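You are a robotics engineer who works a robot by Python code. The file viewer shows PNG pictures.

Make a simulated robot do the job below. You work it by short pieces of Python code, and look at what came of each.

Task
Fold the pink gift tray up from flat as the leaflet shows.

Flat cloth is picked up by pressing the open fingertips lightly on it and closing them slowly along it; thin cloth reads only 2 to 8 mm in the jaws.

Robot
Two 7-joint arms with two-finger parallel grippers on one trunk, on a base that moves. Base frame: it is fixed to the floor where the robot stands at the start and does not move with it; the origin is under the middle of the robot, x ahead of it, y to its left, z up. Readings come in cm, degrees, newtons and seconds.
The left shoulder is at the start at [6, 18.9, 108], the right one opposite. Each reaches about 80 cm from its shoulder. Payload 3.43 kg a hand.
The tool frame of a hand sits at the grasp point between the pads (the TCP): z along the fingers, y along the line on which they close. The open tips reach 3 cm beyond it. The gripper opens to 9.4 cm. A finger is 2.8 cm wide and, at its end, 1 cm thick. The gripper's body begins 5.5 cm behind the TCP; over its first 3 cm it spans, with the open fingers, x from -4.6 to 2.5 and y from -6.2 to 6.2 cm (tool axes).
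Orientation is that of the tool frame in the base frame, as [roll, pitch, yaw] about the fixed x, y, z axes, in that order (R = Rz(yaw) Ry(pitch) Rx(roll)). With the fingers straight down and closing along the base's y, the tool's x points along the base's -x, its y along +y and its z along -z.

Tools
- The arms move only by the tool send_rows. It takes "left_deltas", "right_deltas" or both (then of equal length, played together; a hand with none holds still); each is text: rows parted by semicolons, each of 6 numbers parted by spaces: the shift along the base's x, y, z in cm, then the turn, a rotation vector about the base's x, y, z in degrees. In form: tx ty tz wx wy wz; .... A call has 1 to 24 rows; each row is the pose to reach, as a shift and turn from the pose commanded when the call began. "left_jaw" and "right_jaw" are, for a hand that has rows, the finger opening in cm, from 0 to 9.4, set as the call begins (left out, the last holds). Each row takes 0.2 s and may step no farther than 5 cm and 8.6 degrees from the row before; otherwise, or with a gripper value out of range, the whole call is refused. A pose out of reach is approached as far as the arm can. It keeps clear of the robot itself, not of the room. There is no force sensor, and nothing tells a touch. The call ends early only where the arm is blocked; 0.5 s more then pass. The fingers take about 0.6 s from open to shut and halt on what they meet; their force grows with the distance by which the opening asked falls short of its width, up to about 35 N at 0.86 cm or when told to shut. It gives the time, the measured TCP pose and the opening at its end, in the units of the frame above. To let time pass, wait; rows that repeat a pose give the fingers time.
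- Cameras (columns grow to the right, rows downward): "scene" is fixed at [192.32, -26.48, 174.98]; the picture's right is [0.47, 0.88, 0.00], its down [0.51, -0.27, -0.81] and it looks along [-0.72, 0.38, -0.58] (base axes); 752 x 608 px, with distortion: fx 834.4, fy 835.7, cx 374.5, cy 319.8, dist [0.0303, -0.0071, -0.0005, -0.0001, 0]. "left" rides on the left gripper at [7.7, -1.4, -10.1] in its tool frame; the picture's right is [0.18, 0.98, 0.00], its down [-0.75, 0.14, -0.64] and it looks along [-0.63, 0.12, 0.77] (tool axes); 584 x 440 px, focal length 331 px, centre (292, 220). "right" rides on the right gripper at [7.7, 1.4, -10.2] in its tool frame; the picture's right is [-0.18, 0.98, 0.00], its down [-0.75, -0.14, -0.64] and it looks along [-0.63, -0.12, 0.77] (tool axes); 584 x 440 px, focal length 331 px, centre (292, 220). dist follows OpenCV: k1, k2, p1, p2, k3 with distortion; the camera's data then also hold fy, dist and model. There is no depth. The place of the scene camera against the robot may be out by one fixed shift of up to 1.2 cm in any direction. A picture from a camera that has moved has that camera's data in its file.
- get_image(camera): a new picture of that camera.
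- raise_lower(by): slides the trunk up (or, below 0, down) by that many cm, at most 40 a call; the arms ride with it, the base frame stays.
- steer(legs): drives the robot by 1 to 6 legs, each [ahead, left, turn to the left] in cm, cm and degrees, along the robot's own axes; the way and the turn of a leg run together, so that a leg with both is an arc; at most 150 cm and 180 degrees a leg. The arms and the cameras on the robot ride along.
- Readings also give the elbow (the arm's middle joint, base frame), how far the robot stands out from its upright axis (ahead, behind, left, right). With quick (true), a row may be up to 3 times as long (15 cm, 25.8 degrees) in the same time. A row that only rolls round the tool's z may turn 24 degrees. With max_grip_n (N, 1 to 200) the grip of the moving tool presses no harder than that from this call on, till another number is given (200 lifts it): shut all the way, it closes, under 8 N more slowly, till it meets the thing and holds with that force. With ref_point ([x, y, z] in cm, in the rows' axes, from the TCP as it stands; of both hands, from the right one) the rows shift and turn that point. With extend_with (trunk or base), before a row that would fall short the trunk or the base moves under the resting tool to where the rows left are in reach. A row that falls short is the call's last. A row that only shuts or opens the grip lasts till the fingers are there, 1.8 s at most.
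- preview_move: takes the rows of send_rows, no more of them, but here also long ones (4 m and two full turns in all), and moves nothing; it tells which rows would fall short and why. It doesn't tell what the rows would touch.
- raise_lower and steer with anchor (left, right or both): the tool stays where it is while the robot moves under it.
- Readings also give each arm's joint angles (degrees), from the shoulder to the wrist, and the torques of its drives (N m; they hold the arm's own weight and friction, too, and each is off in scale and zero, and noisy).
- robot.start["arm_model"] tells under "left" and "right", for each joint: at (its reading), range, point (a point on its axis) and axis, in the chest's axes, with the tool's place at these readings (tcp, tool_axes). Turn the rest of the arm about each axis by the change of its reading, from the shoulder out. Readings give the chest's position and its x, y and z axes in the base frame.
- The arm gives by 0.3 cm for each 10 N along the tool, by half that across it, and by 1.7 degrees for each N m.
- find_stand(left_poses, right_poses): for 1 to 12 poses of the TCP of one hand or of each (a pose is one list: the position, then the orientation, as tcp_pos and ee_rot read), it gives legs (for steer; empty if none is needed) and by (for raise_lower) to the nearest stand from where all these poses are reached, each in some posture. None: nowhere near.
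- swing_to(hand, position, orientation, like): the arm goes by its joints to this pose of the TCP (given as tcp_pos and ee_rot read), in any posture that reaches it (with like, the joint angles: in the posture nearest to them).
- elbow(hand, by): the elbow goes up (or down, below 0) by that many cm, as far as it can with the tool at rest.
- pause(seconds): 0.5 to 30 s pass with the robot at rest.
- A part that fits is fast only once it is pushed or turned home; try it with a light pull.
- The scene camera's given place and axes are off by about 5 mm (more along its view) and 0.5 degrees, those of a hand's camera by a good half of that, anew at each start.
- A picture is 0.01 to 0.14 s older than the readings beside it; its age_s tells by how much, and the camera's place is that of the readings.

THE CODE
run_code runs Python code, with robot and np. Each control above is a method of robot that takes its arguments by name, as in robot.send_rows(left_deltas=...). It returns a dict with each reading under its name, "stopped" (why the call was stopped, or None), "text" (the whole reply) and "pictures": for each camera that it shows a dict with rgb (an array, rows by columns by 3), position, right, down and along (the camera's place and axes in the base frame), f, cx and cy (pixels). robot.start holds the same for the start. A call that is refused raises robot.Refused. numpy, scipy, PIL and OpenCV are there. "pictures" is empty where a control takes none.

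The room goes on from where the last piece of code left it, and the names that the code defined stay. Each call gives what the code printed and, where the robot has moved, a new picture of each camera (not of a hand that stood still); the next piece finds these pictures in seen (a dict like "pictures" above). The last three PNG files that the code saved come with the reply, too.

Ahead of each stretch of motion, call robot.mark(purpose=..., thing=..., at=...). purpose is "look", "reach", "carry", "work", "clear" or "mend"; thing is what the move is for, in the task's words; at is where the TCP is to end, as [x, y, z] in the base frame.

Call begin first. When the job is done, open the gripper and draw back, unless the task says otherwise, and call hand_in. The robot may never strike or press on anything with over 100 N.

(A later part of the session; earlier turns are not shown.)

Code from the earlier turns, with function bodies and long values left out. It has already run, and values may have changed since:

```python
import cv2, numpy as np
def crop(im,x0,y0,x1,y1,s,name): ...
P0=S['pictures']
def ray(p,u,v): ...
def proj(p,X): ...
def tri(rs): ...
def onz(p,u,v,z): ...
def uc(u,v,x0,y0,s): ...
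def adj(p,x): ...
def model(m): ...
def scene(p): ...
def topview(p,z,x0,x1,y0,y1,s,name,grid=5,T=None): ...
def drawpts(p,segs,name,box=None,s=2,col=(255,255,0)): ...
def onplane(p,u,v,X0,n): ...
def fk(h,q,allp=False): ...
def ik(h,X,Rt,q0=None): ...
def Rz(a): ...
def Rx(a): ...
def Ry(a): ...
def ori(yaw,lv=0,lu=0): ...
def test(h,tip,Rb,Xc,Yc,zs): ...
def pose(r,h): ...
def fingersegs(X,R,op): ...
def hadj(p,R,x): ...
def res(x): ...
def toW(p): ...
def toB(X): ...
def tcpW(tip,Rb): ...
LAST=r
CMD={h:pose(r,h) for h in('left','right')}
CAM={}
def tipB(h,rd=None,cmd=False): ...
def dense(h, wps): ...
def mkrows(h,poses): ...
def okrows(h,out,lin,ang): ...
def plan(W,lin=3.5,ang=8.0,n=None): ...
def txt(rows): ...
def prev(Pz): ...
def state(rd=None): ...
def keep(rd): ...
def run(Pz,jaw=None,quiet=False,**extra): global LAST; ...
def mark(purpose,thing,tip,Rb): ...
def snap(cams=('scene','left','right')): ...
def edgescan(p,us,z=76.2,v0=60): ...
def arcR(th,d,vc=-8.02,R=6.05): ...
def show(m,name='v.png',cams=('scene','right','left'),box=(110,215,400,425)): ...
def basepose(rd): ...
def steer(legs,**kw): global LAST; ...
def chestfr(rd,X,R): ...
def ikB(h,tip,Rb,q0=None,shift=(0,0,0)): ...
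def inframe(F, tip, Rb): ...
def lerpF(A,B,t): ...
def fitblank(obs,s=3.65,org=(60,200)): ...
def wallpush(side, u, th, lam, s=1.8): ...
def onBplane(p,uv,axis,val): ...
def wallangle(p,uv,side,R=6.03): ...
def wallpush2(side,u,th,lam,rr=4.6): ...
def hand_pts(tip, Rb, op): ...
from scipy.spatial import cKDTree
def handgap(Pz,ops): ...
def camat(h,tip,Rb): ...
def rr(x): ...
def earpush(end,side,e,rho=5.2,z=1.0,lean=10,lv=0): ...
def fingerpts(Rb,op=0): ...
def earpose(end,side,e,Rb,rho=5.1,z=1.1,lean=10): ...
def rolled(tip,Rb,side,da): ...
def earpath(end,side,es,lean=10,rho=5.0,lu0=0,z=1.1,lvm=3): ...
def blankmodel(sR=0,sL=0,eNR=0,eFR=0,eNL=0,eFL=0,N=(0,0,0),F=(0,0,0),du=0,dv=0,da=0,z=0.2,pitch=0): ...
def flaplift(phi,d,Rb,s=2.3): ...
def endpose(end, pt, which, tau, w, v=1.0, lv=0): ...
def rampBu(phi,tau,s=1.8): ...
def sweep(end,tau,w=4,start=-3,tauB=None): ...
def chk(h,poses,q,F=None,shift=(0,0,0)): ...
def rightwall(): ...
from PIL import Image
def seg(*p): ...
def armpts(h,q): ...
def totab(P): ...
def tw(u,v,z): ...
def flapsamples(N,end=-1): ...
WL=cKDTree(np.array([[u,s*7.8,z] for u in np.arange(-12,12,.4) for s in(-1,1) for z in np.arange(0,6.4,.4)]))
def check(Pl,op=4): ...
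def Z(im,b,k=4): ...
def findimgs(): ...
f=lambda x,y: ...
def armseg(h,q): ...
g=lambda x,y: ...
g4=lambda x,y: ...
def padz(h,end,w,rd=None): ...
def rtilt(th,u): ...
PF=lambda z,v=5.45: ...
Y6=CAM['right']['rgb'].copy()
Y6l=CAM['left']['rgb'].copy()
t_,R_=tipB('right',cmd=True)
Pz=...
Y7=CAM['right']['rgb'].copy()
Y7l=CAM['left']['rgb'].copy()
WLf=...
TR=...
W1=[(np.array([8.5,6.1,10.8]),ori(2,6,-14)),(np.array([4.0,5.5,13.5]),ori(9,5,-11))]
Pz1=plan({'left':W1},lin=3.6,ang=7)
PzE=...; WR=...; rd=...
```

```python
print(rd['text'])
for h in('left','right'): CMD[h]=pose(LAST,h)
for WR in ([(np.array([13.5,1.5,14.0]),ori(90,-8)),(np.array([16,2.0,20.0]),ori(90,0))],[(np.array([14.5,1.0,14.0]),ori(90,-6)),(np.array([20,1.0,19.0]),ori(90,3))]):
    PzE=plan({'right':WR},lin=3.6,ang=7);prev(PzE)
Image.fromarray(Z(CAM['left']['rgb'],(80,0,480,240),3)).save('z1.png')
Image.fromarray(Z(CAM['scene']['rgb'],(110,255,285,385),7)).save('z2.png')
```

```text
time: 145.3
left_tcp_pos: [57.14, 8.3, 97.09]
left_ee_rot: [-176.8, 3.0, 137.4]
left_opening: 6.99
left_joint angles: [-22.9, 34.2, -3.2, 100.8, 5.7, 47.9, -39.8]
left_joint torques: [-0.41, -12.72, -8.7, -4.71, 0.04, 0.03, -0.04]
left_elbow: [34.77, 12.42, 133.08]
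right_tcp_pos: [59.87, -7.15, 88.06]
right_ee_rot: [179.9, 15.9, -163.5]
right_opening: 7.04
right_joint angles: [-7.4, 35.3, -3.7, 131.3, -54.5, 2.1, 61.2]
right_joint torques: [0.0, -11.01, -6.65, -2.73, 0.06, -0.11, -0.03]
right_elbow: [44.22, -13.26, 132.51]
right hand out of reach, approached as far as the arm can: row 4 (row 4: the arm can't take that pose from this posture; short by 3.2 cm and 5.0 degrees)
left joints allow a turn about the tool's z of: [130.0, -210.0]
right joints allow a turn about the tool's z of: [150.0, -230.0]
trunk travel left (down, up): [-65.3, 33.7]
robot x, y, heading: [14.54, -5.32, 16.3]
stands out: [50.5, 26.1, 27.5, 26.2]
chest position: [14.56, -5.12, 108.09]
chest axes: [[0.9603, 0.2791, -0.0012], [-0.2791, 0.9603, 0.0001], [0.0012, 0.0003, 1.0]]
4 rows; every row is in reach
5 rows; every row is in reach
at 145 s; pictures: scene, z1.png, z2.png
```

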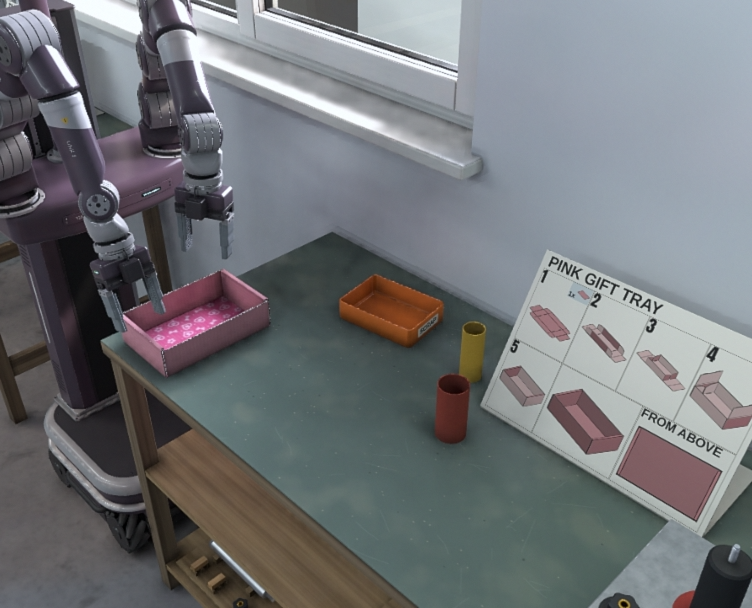

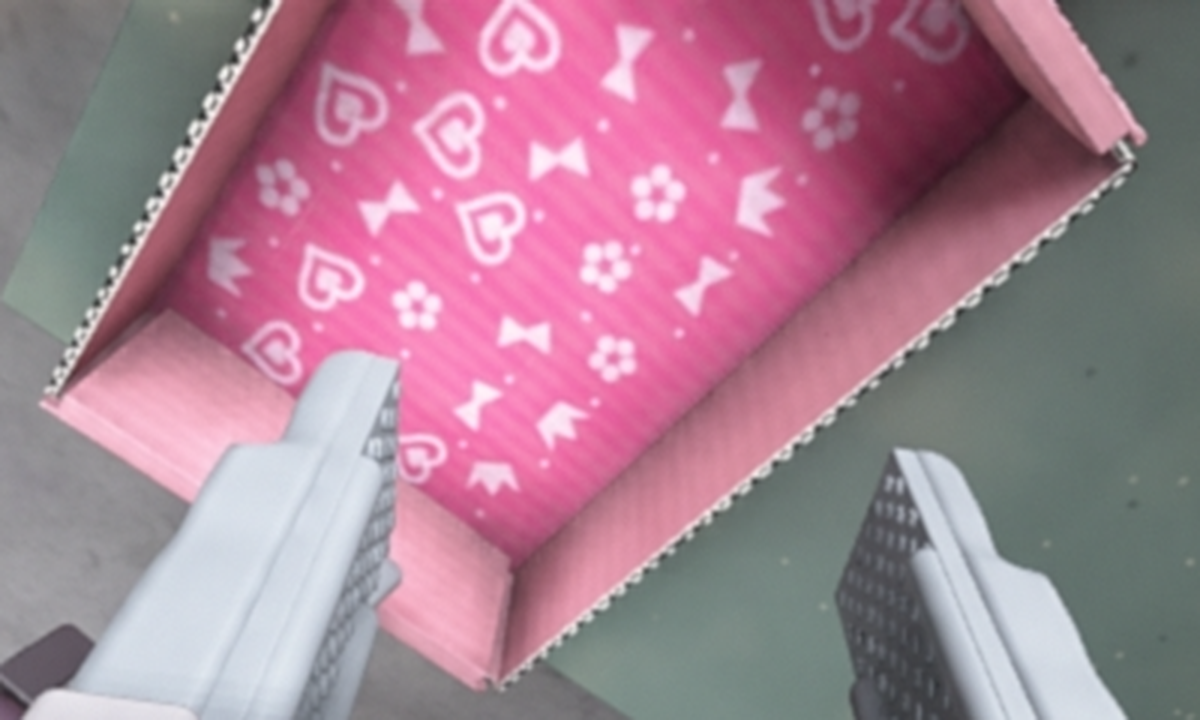

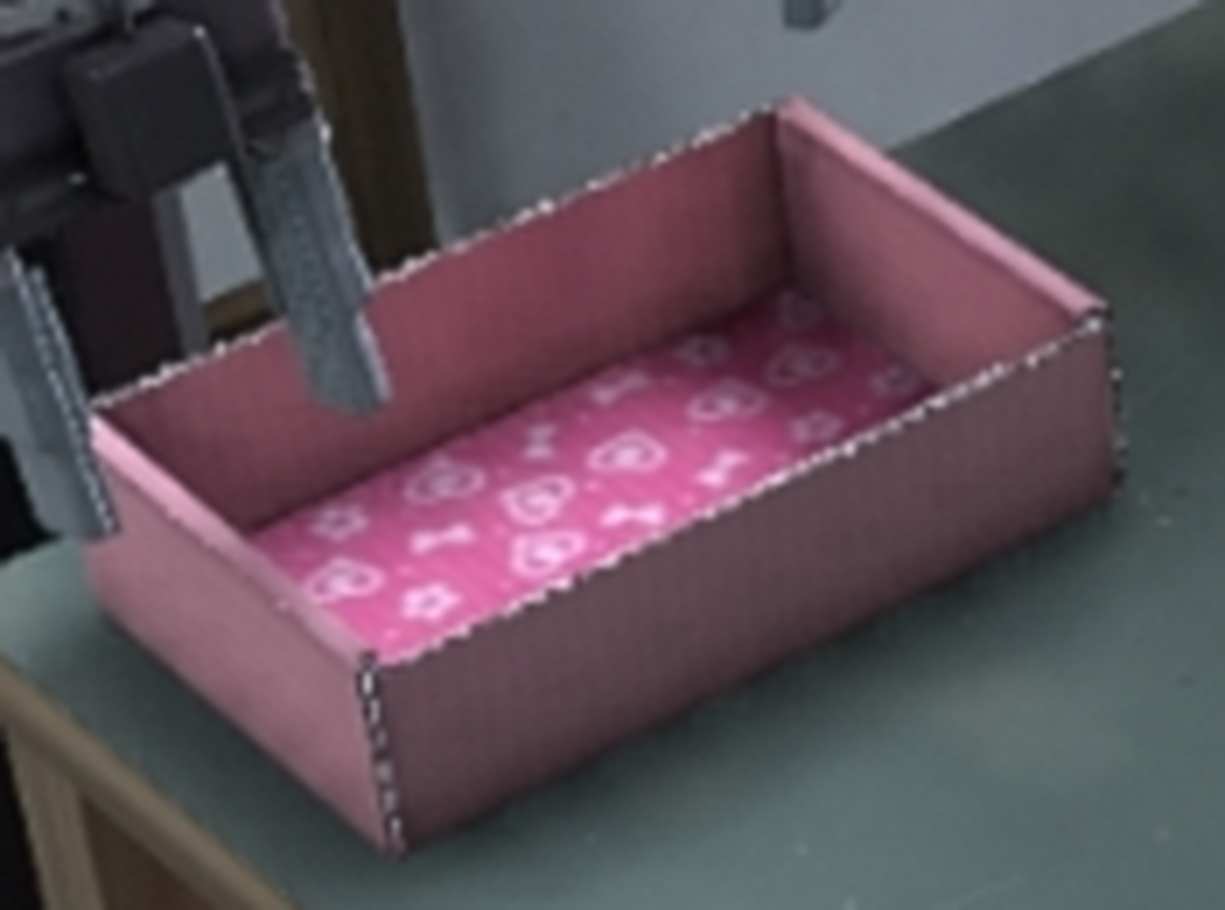

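```python
mark('clear','pink gift tray: draw back',*WR[-1])
rd=run(PzE)
snap()
A=P0['scene']['rgb'][200:520,90:700];B=CAM['scene']['rgb'][200:520,90:700]
Image.fromarray(np.vstack([A,B])).resize((1220,1280),Image.LANCZOS).save('z1.png')
show(blankmodel(90,88,90,90,90,90,N=(90,90,90),F=(90,90,90),du=0.35),name='z2.png',box=(100,250,300,390),cams=('scene','left'))
# lean of the long walls from the left camera
gL=lambda x,y:(80+(x+.5)/3-.5,(y+.5)/3-.5)
for nm,xy,z in(('+v foot',(700,400),.2),('+v top',(800,455),6.2),('-v foot',(260,135),.2),('-v top',(175,175),6.2)): print(nm,onBplane(CAM['left'],gL(*xy),2,z))
```

```text
t 147.6
left tip [-3.13  1.8  17.99] err [ 0.19  0.09 -0.11] rot err [-0.24  0.21  0.1 ] open 6.99 q [-23.0, 37.1, -9.4, 103.8, 5.6, 48.3, -39.7]
right tip [19.91  1.11 19.01] err [-0.09  0.11  0.01] rot err [-0.1   0.1   0.19] open 7.04 q [5.3, 33.5, -13.3, 113.1, -0.3, 49.7, -5.6]
+v foot [1.71 7.69 0.2 ]
+v top [-1.28  8.8   6.2 ]
-v foot [ 4.49 -7.2   0.2 ]
-v top [ 3.89 -7.43  6.2 ]
at 148 s; pictures: scene, right, z1.png, z2.png
```

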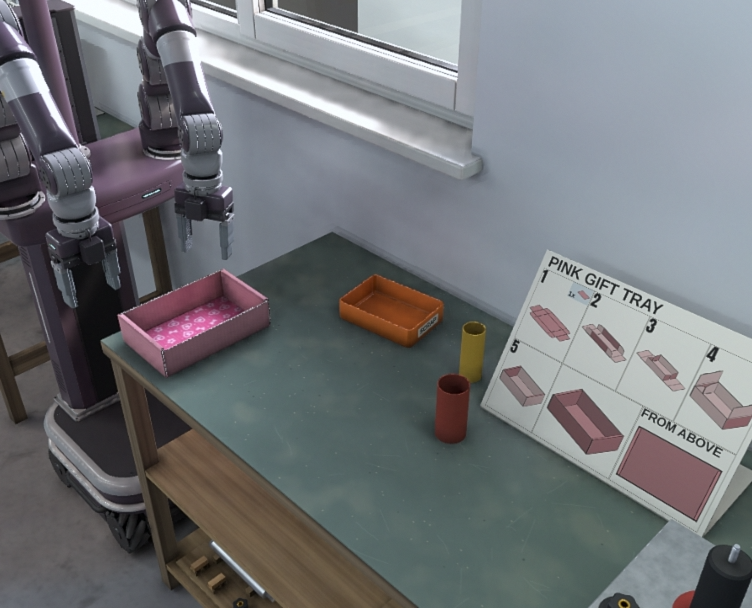

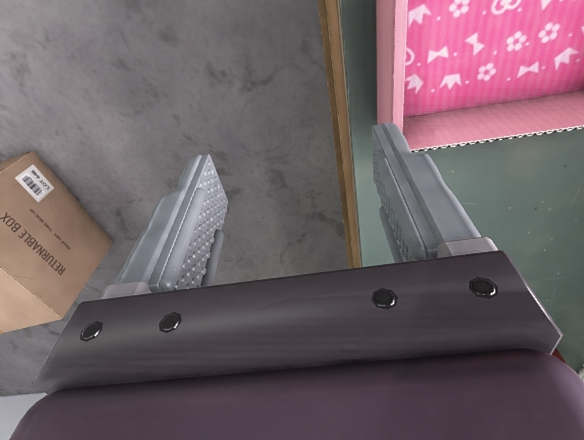

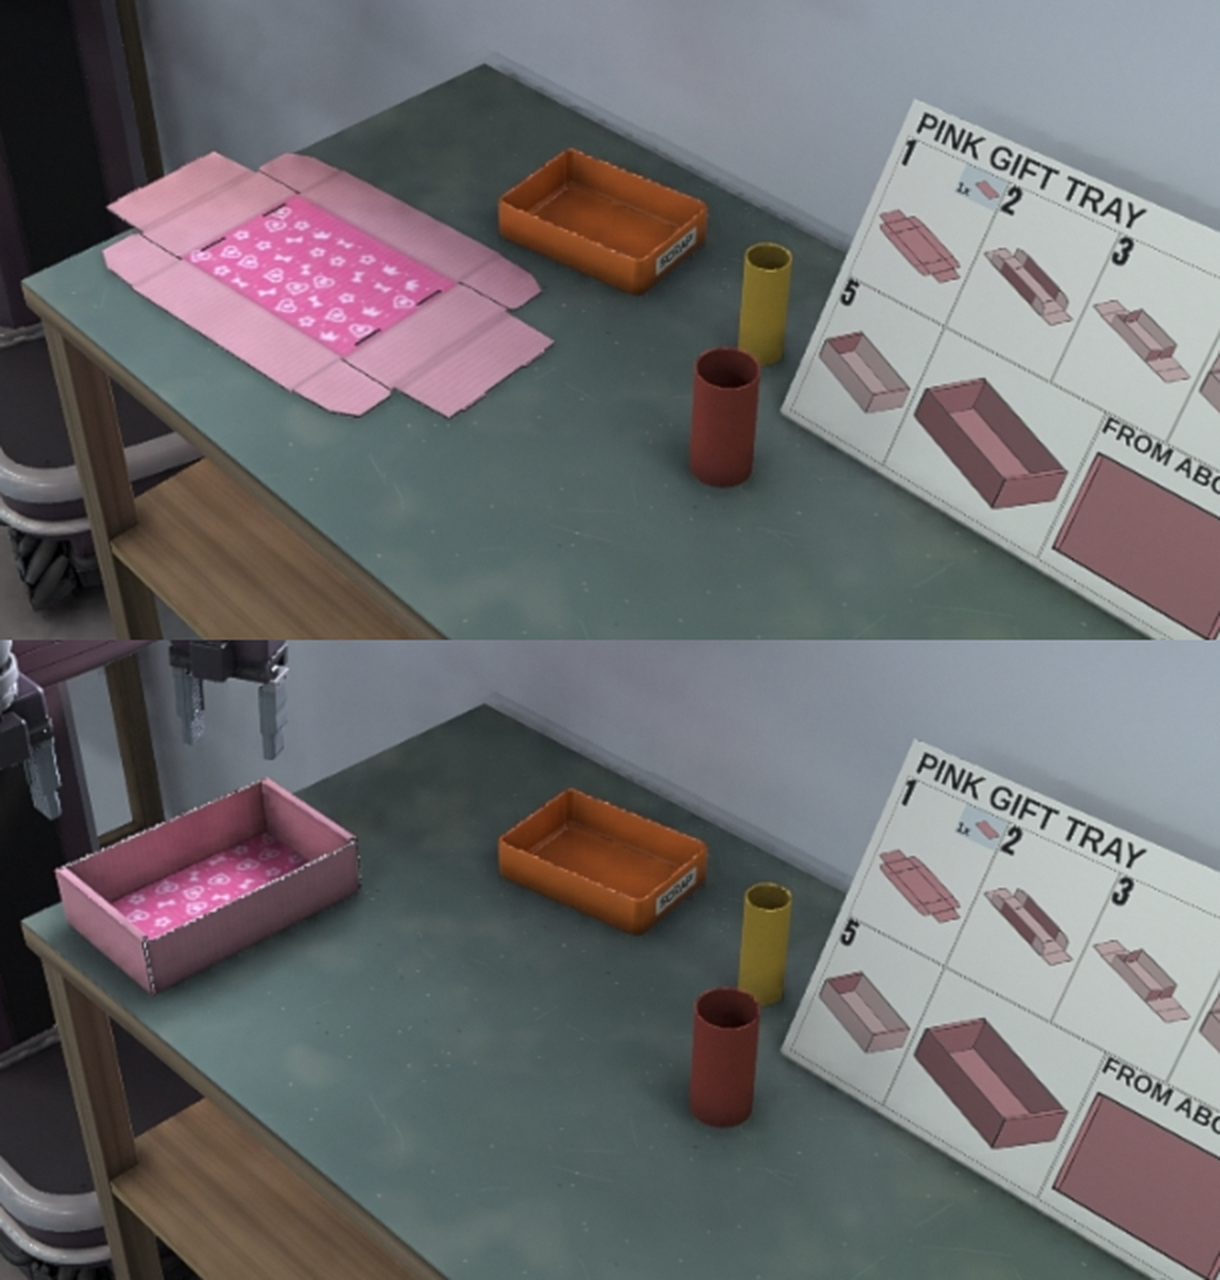

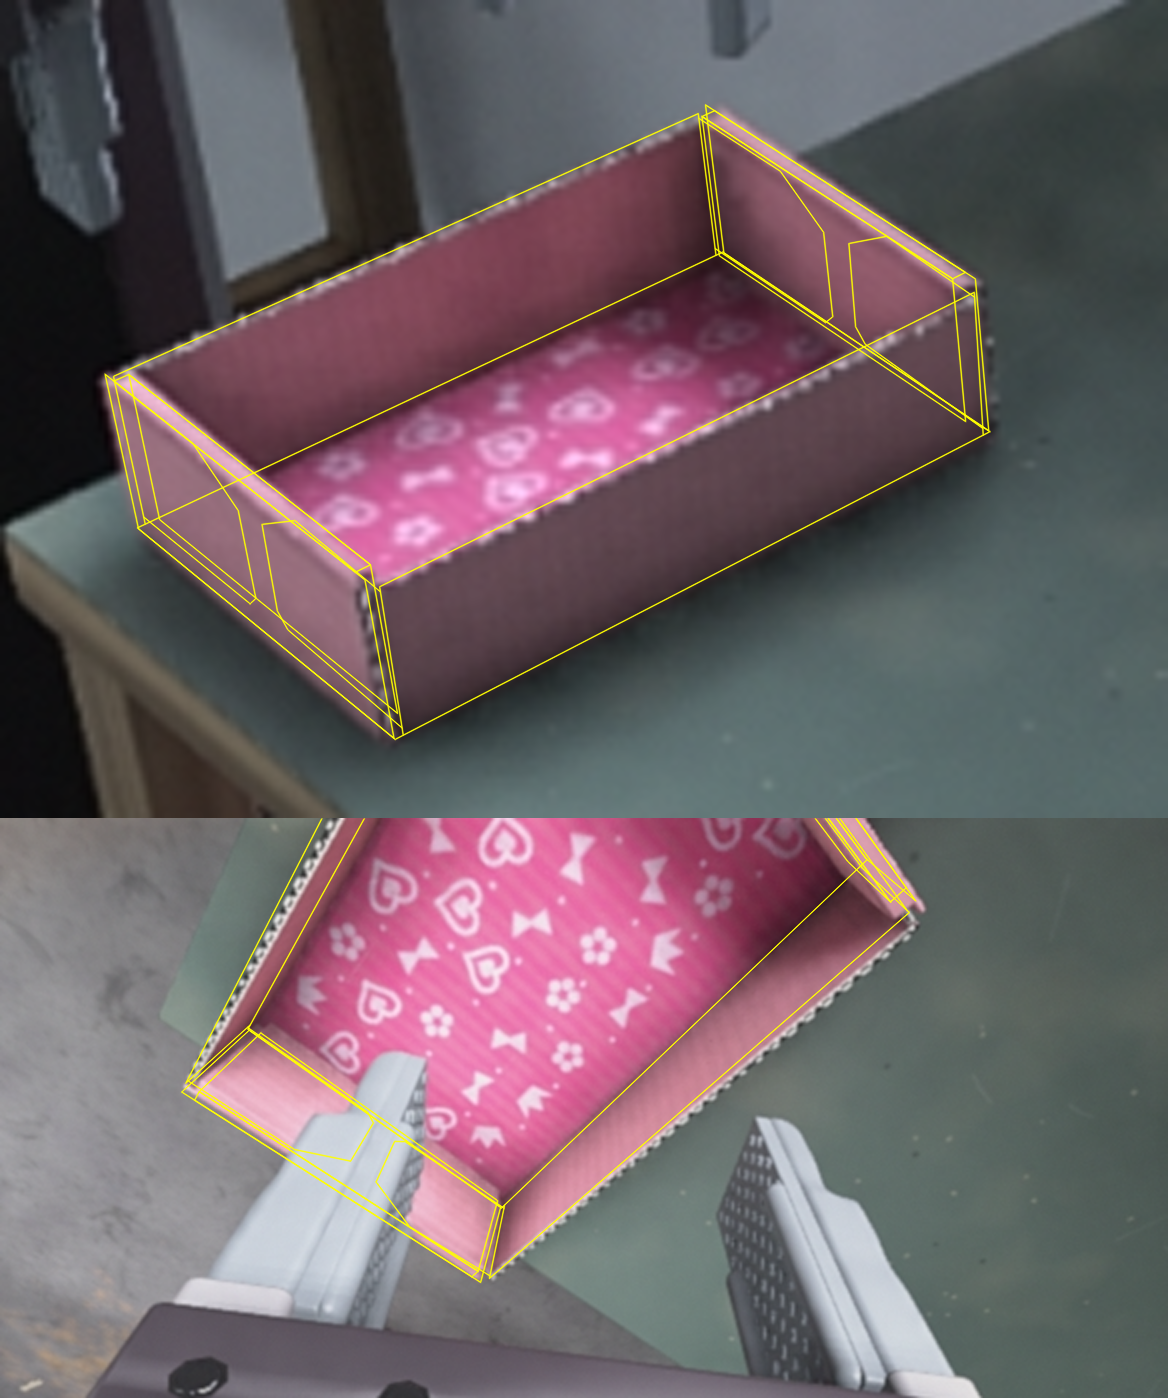

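```python
def prof(cam,z,vs,us):
    g=CAM[cam]['rgb'].astype(np.float32);o=[]
    for v in vs:
        uv=proj(CAM[cam],toW([[u,v,z] for u in us])).astype(np.float32)
        o.append(cv2.remap(g,uv[None,:,0],uv[None,:,1],cv2.INTER_LINEAR)[0].mean(0))
    return np.array(o)
for cam,us in(('left',np.linspace(2,9,60)),('right',np.linspace(4,9,60))):
    for nm,z,vs in(('+v foot',.2,np.arange(7,8.6,.1)),('+v top',6.2,np.arange(7.5,9.1,.1))):
        p=prof(cam,z,vs,us);print(cam,nm,[(round(float(v),1),int(a[0]),int(a[1])) for v,a in zip(vs,p)])
us=np.linspace(3,9,60)
for nm,z,vs in(('-v foot',.2,np.arange(-8,-6.6,.1)),('-v top',6.2,np.arange(-8.2,-6.8,.1))):
    p=prof('left',z,vs,us);print('left',nm,[(round(float(v),1),int(a[0]),int(a[1])) for v,a in zip(vs,p)])
Image.fromarray(Z(CAM['right']['rgb'],(360,0,584,170),5)).save('z1.png')
```

```text
left +v foot [(7.0, 199, 95), (7.1, 196, 95), (7.2, 192, 94), (7.3, 185, 93), (7.4, 177, 92), (7.5, 166, 91), (7.6, 155, 90), (7.7, 152, 93), (7.8, 154, 99), (7.9, 158, 102), (8.0, 162, 105), (8.1, 166, 107), (8.2, 171, 110), (8.3, 175, 113), (8.4, 180, 117), (8.5, 184, 119)]
left +v top [(7.5, 215, 143), (7.6, 216, 145), (7.7, 217, 146), (7.8, 217, 147), (7.9, 216, 150), (8.0, 216, 161), (8.1, 218, 180), (8.2, 201, 182), (8.3, 164, 159), (8.4, 132, 136), (8.5, 111, 121), (8.6, 102, 114), (8.7, 101, 114), (8.8, 101, 116), (8.9, 102, 117), (9.0, 103, 118)]
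right +v foot [(7.0, 204, 97), (7.1, 197, 94), (7.2, 189, 93), (7.3, 177, 92), (7.4, 155, 83), (7.5, 145, 84), (7.6, 153, 95), (7.7, 159, 100), (7.8, 163, 102), (7.9, 167, 105), (8.0, 173, 109), (8.1, 178, 112), (8.2, 183, 115), (8.3, 188, 118), (8.4, 191, 120), (8.5, 193, 122)]
right +v top [(7.5, 233, 152), (7.6, 233, 153), (7.7, 233, 155), (7.8, 228, 158), (7.9, 233, 183), (8.0, 225, 199), (8.1, 169, 159), (8.2, 145, 144), (8.3, 115, 118), (8.4, 103, 110), (8.5, 104, 112), (8.6, 104, 113), (8.7, 105, 113), (8.8, 106, 115), (8.9, 107, 116), (9.0, 107, 117)]
left -v foot [(-8.0, 151, 84), (-7.9, 146, 81), (-7.8, 139, 77), (-7.7, 132, 73), (-7.6, 122, 67), (-7.5, 112, 60), (-7.4, 107, 54), (-7.3, 110, 53), (-7.2, 117, 53), (-7.1, 125, 57), (-7.0, 136, 63), (-6.9, 143, 70), (-6.8, 149, 76), (-6.7, 153, 83), (-6.6, 157, 89)]
left -v top [(-8.2, 105, 120), (-8.1, 104, 118), (-8.0, 103, 116), (-7.9, 103, 116), (-7.8, 115, 124), (-7.7, 139, 141), (-7.6, 168, 163), (-7.5, 202, 183), (-7.4, 171, 126), (-7.3, 155, 91), (-7.2, 154, 87), (-7.1, 147, 82), (-7.0, 138, 77), (-6.9, 128, 72)]
at 148 s; pictures: z1.png
```

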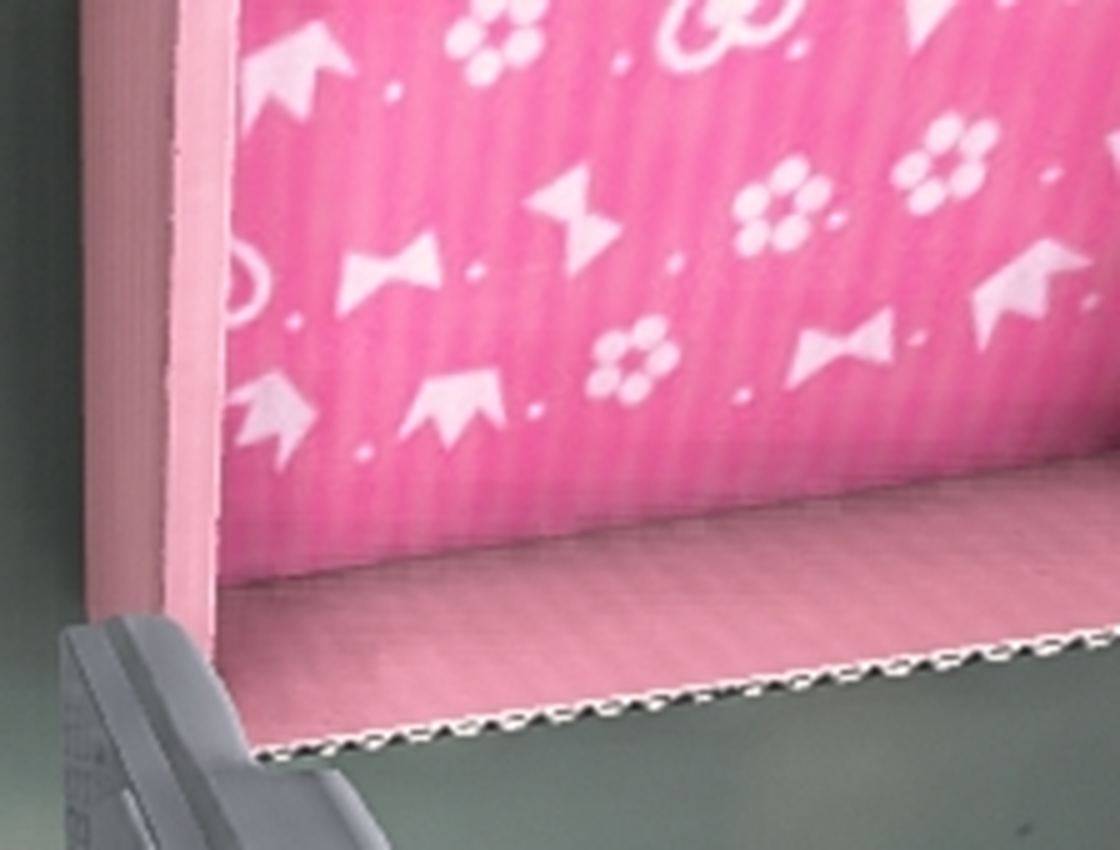

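Request:
hand_in()

```text
Handed in.
```

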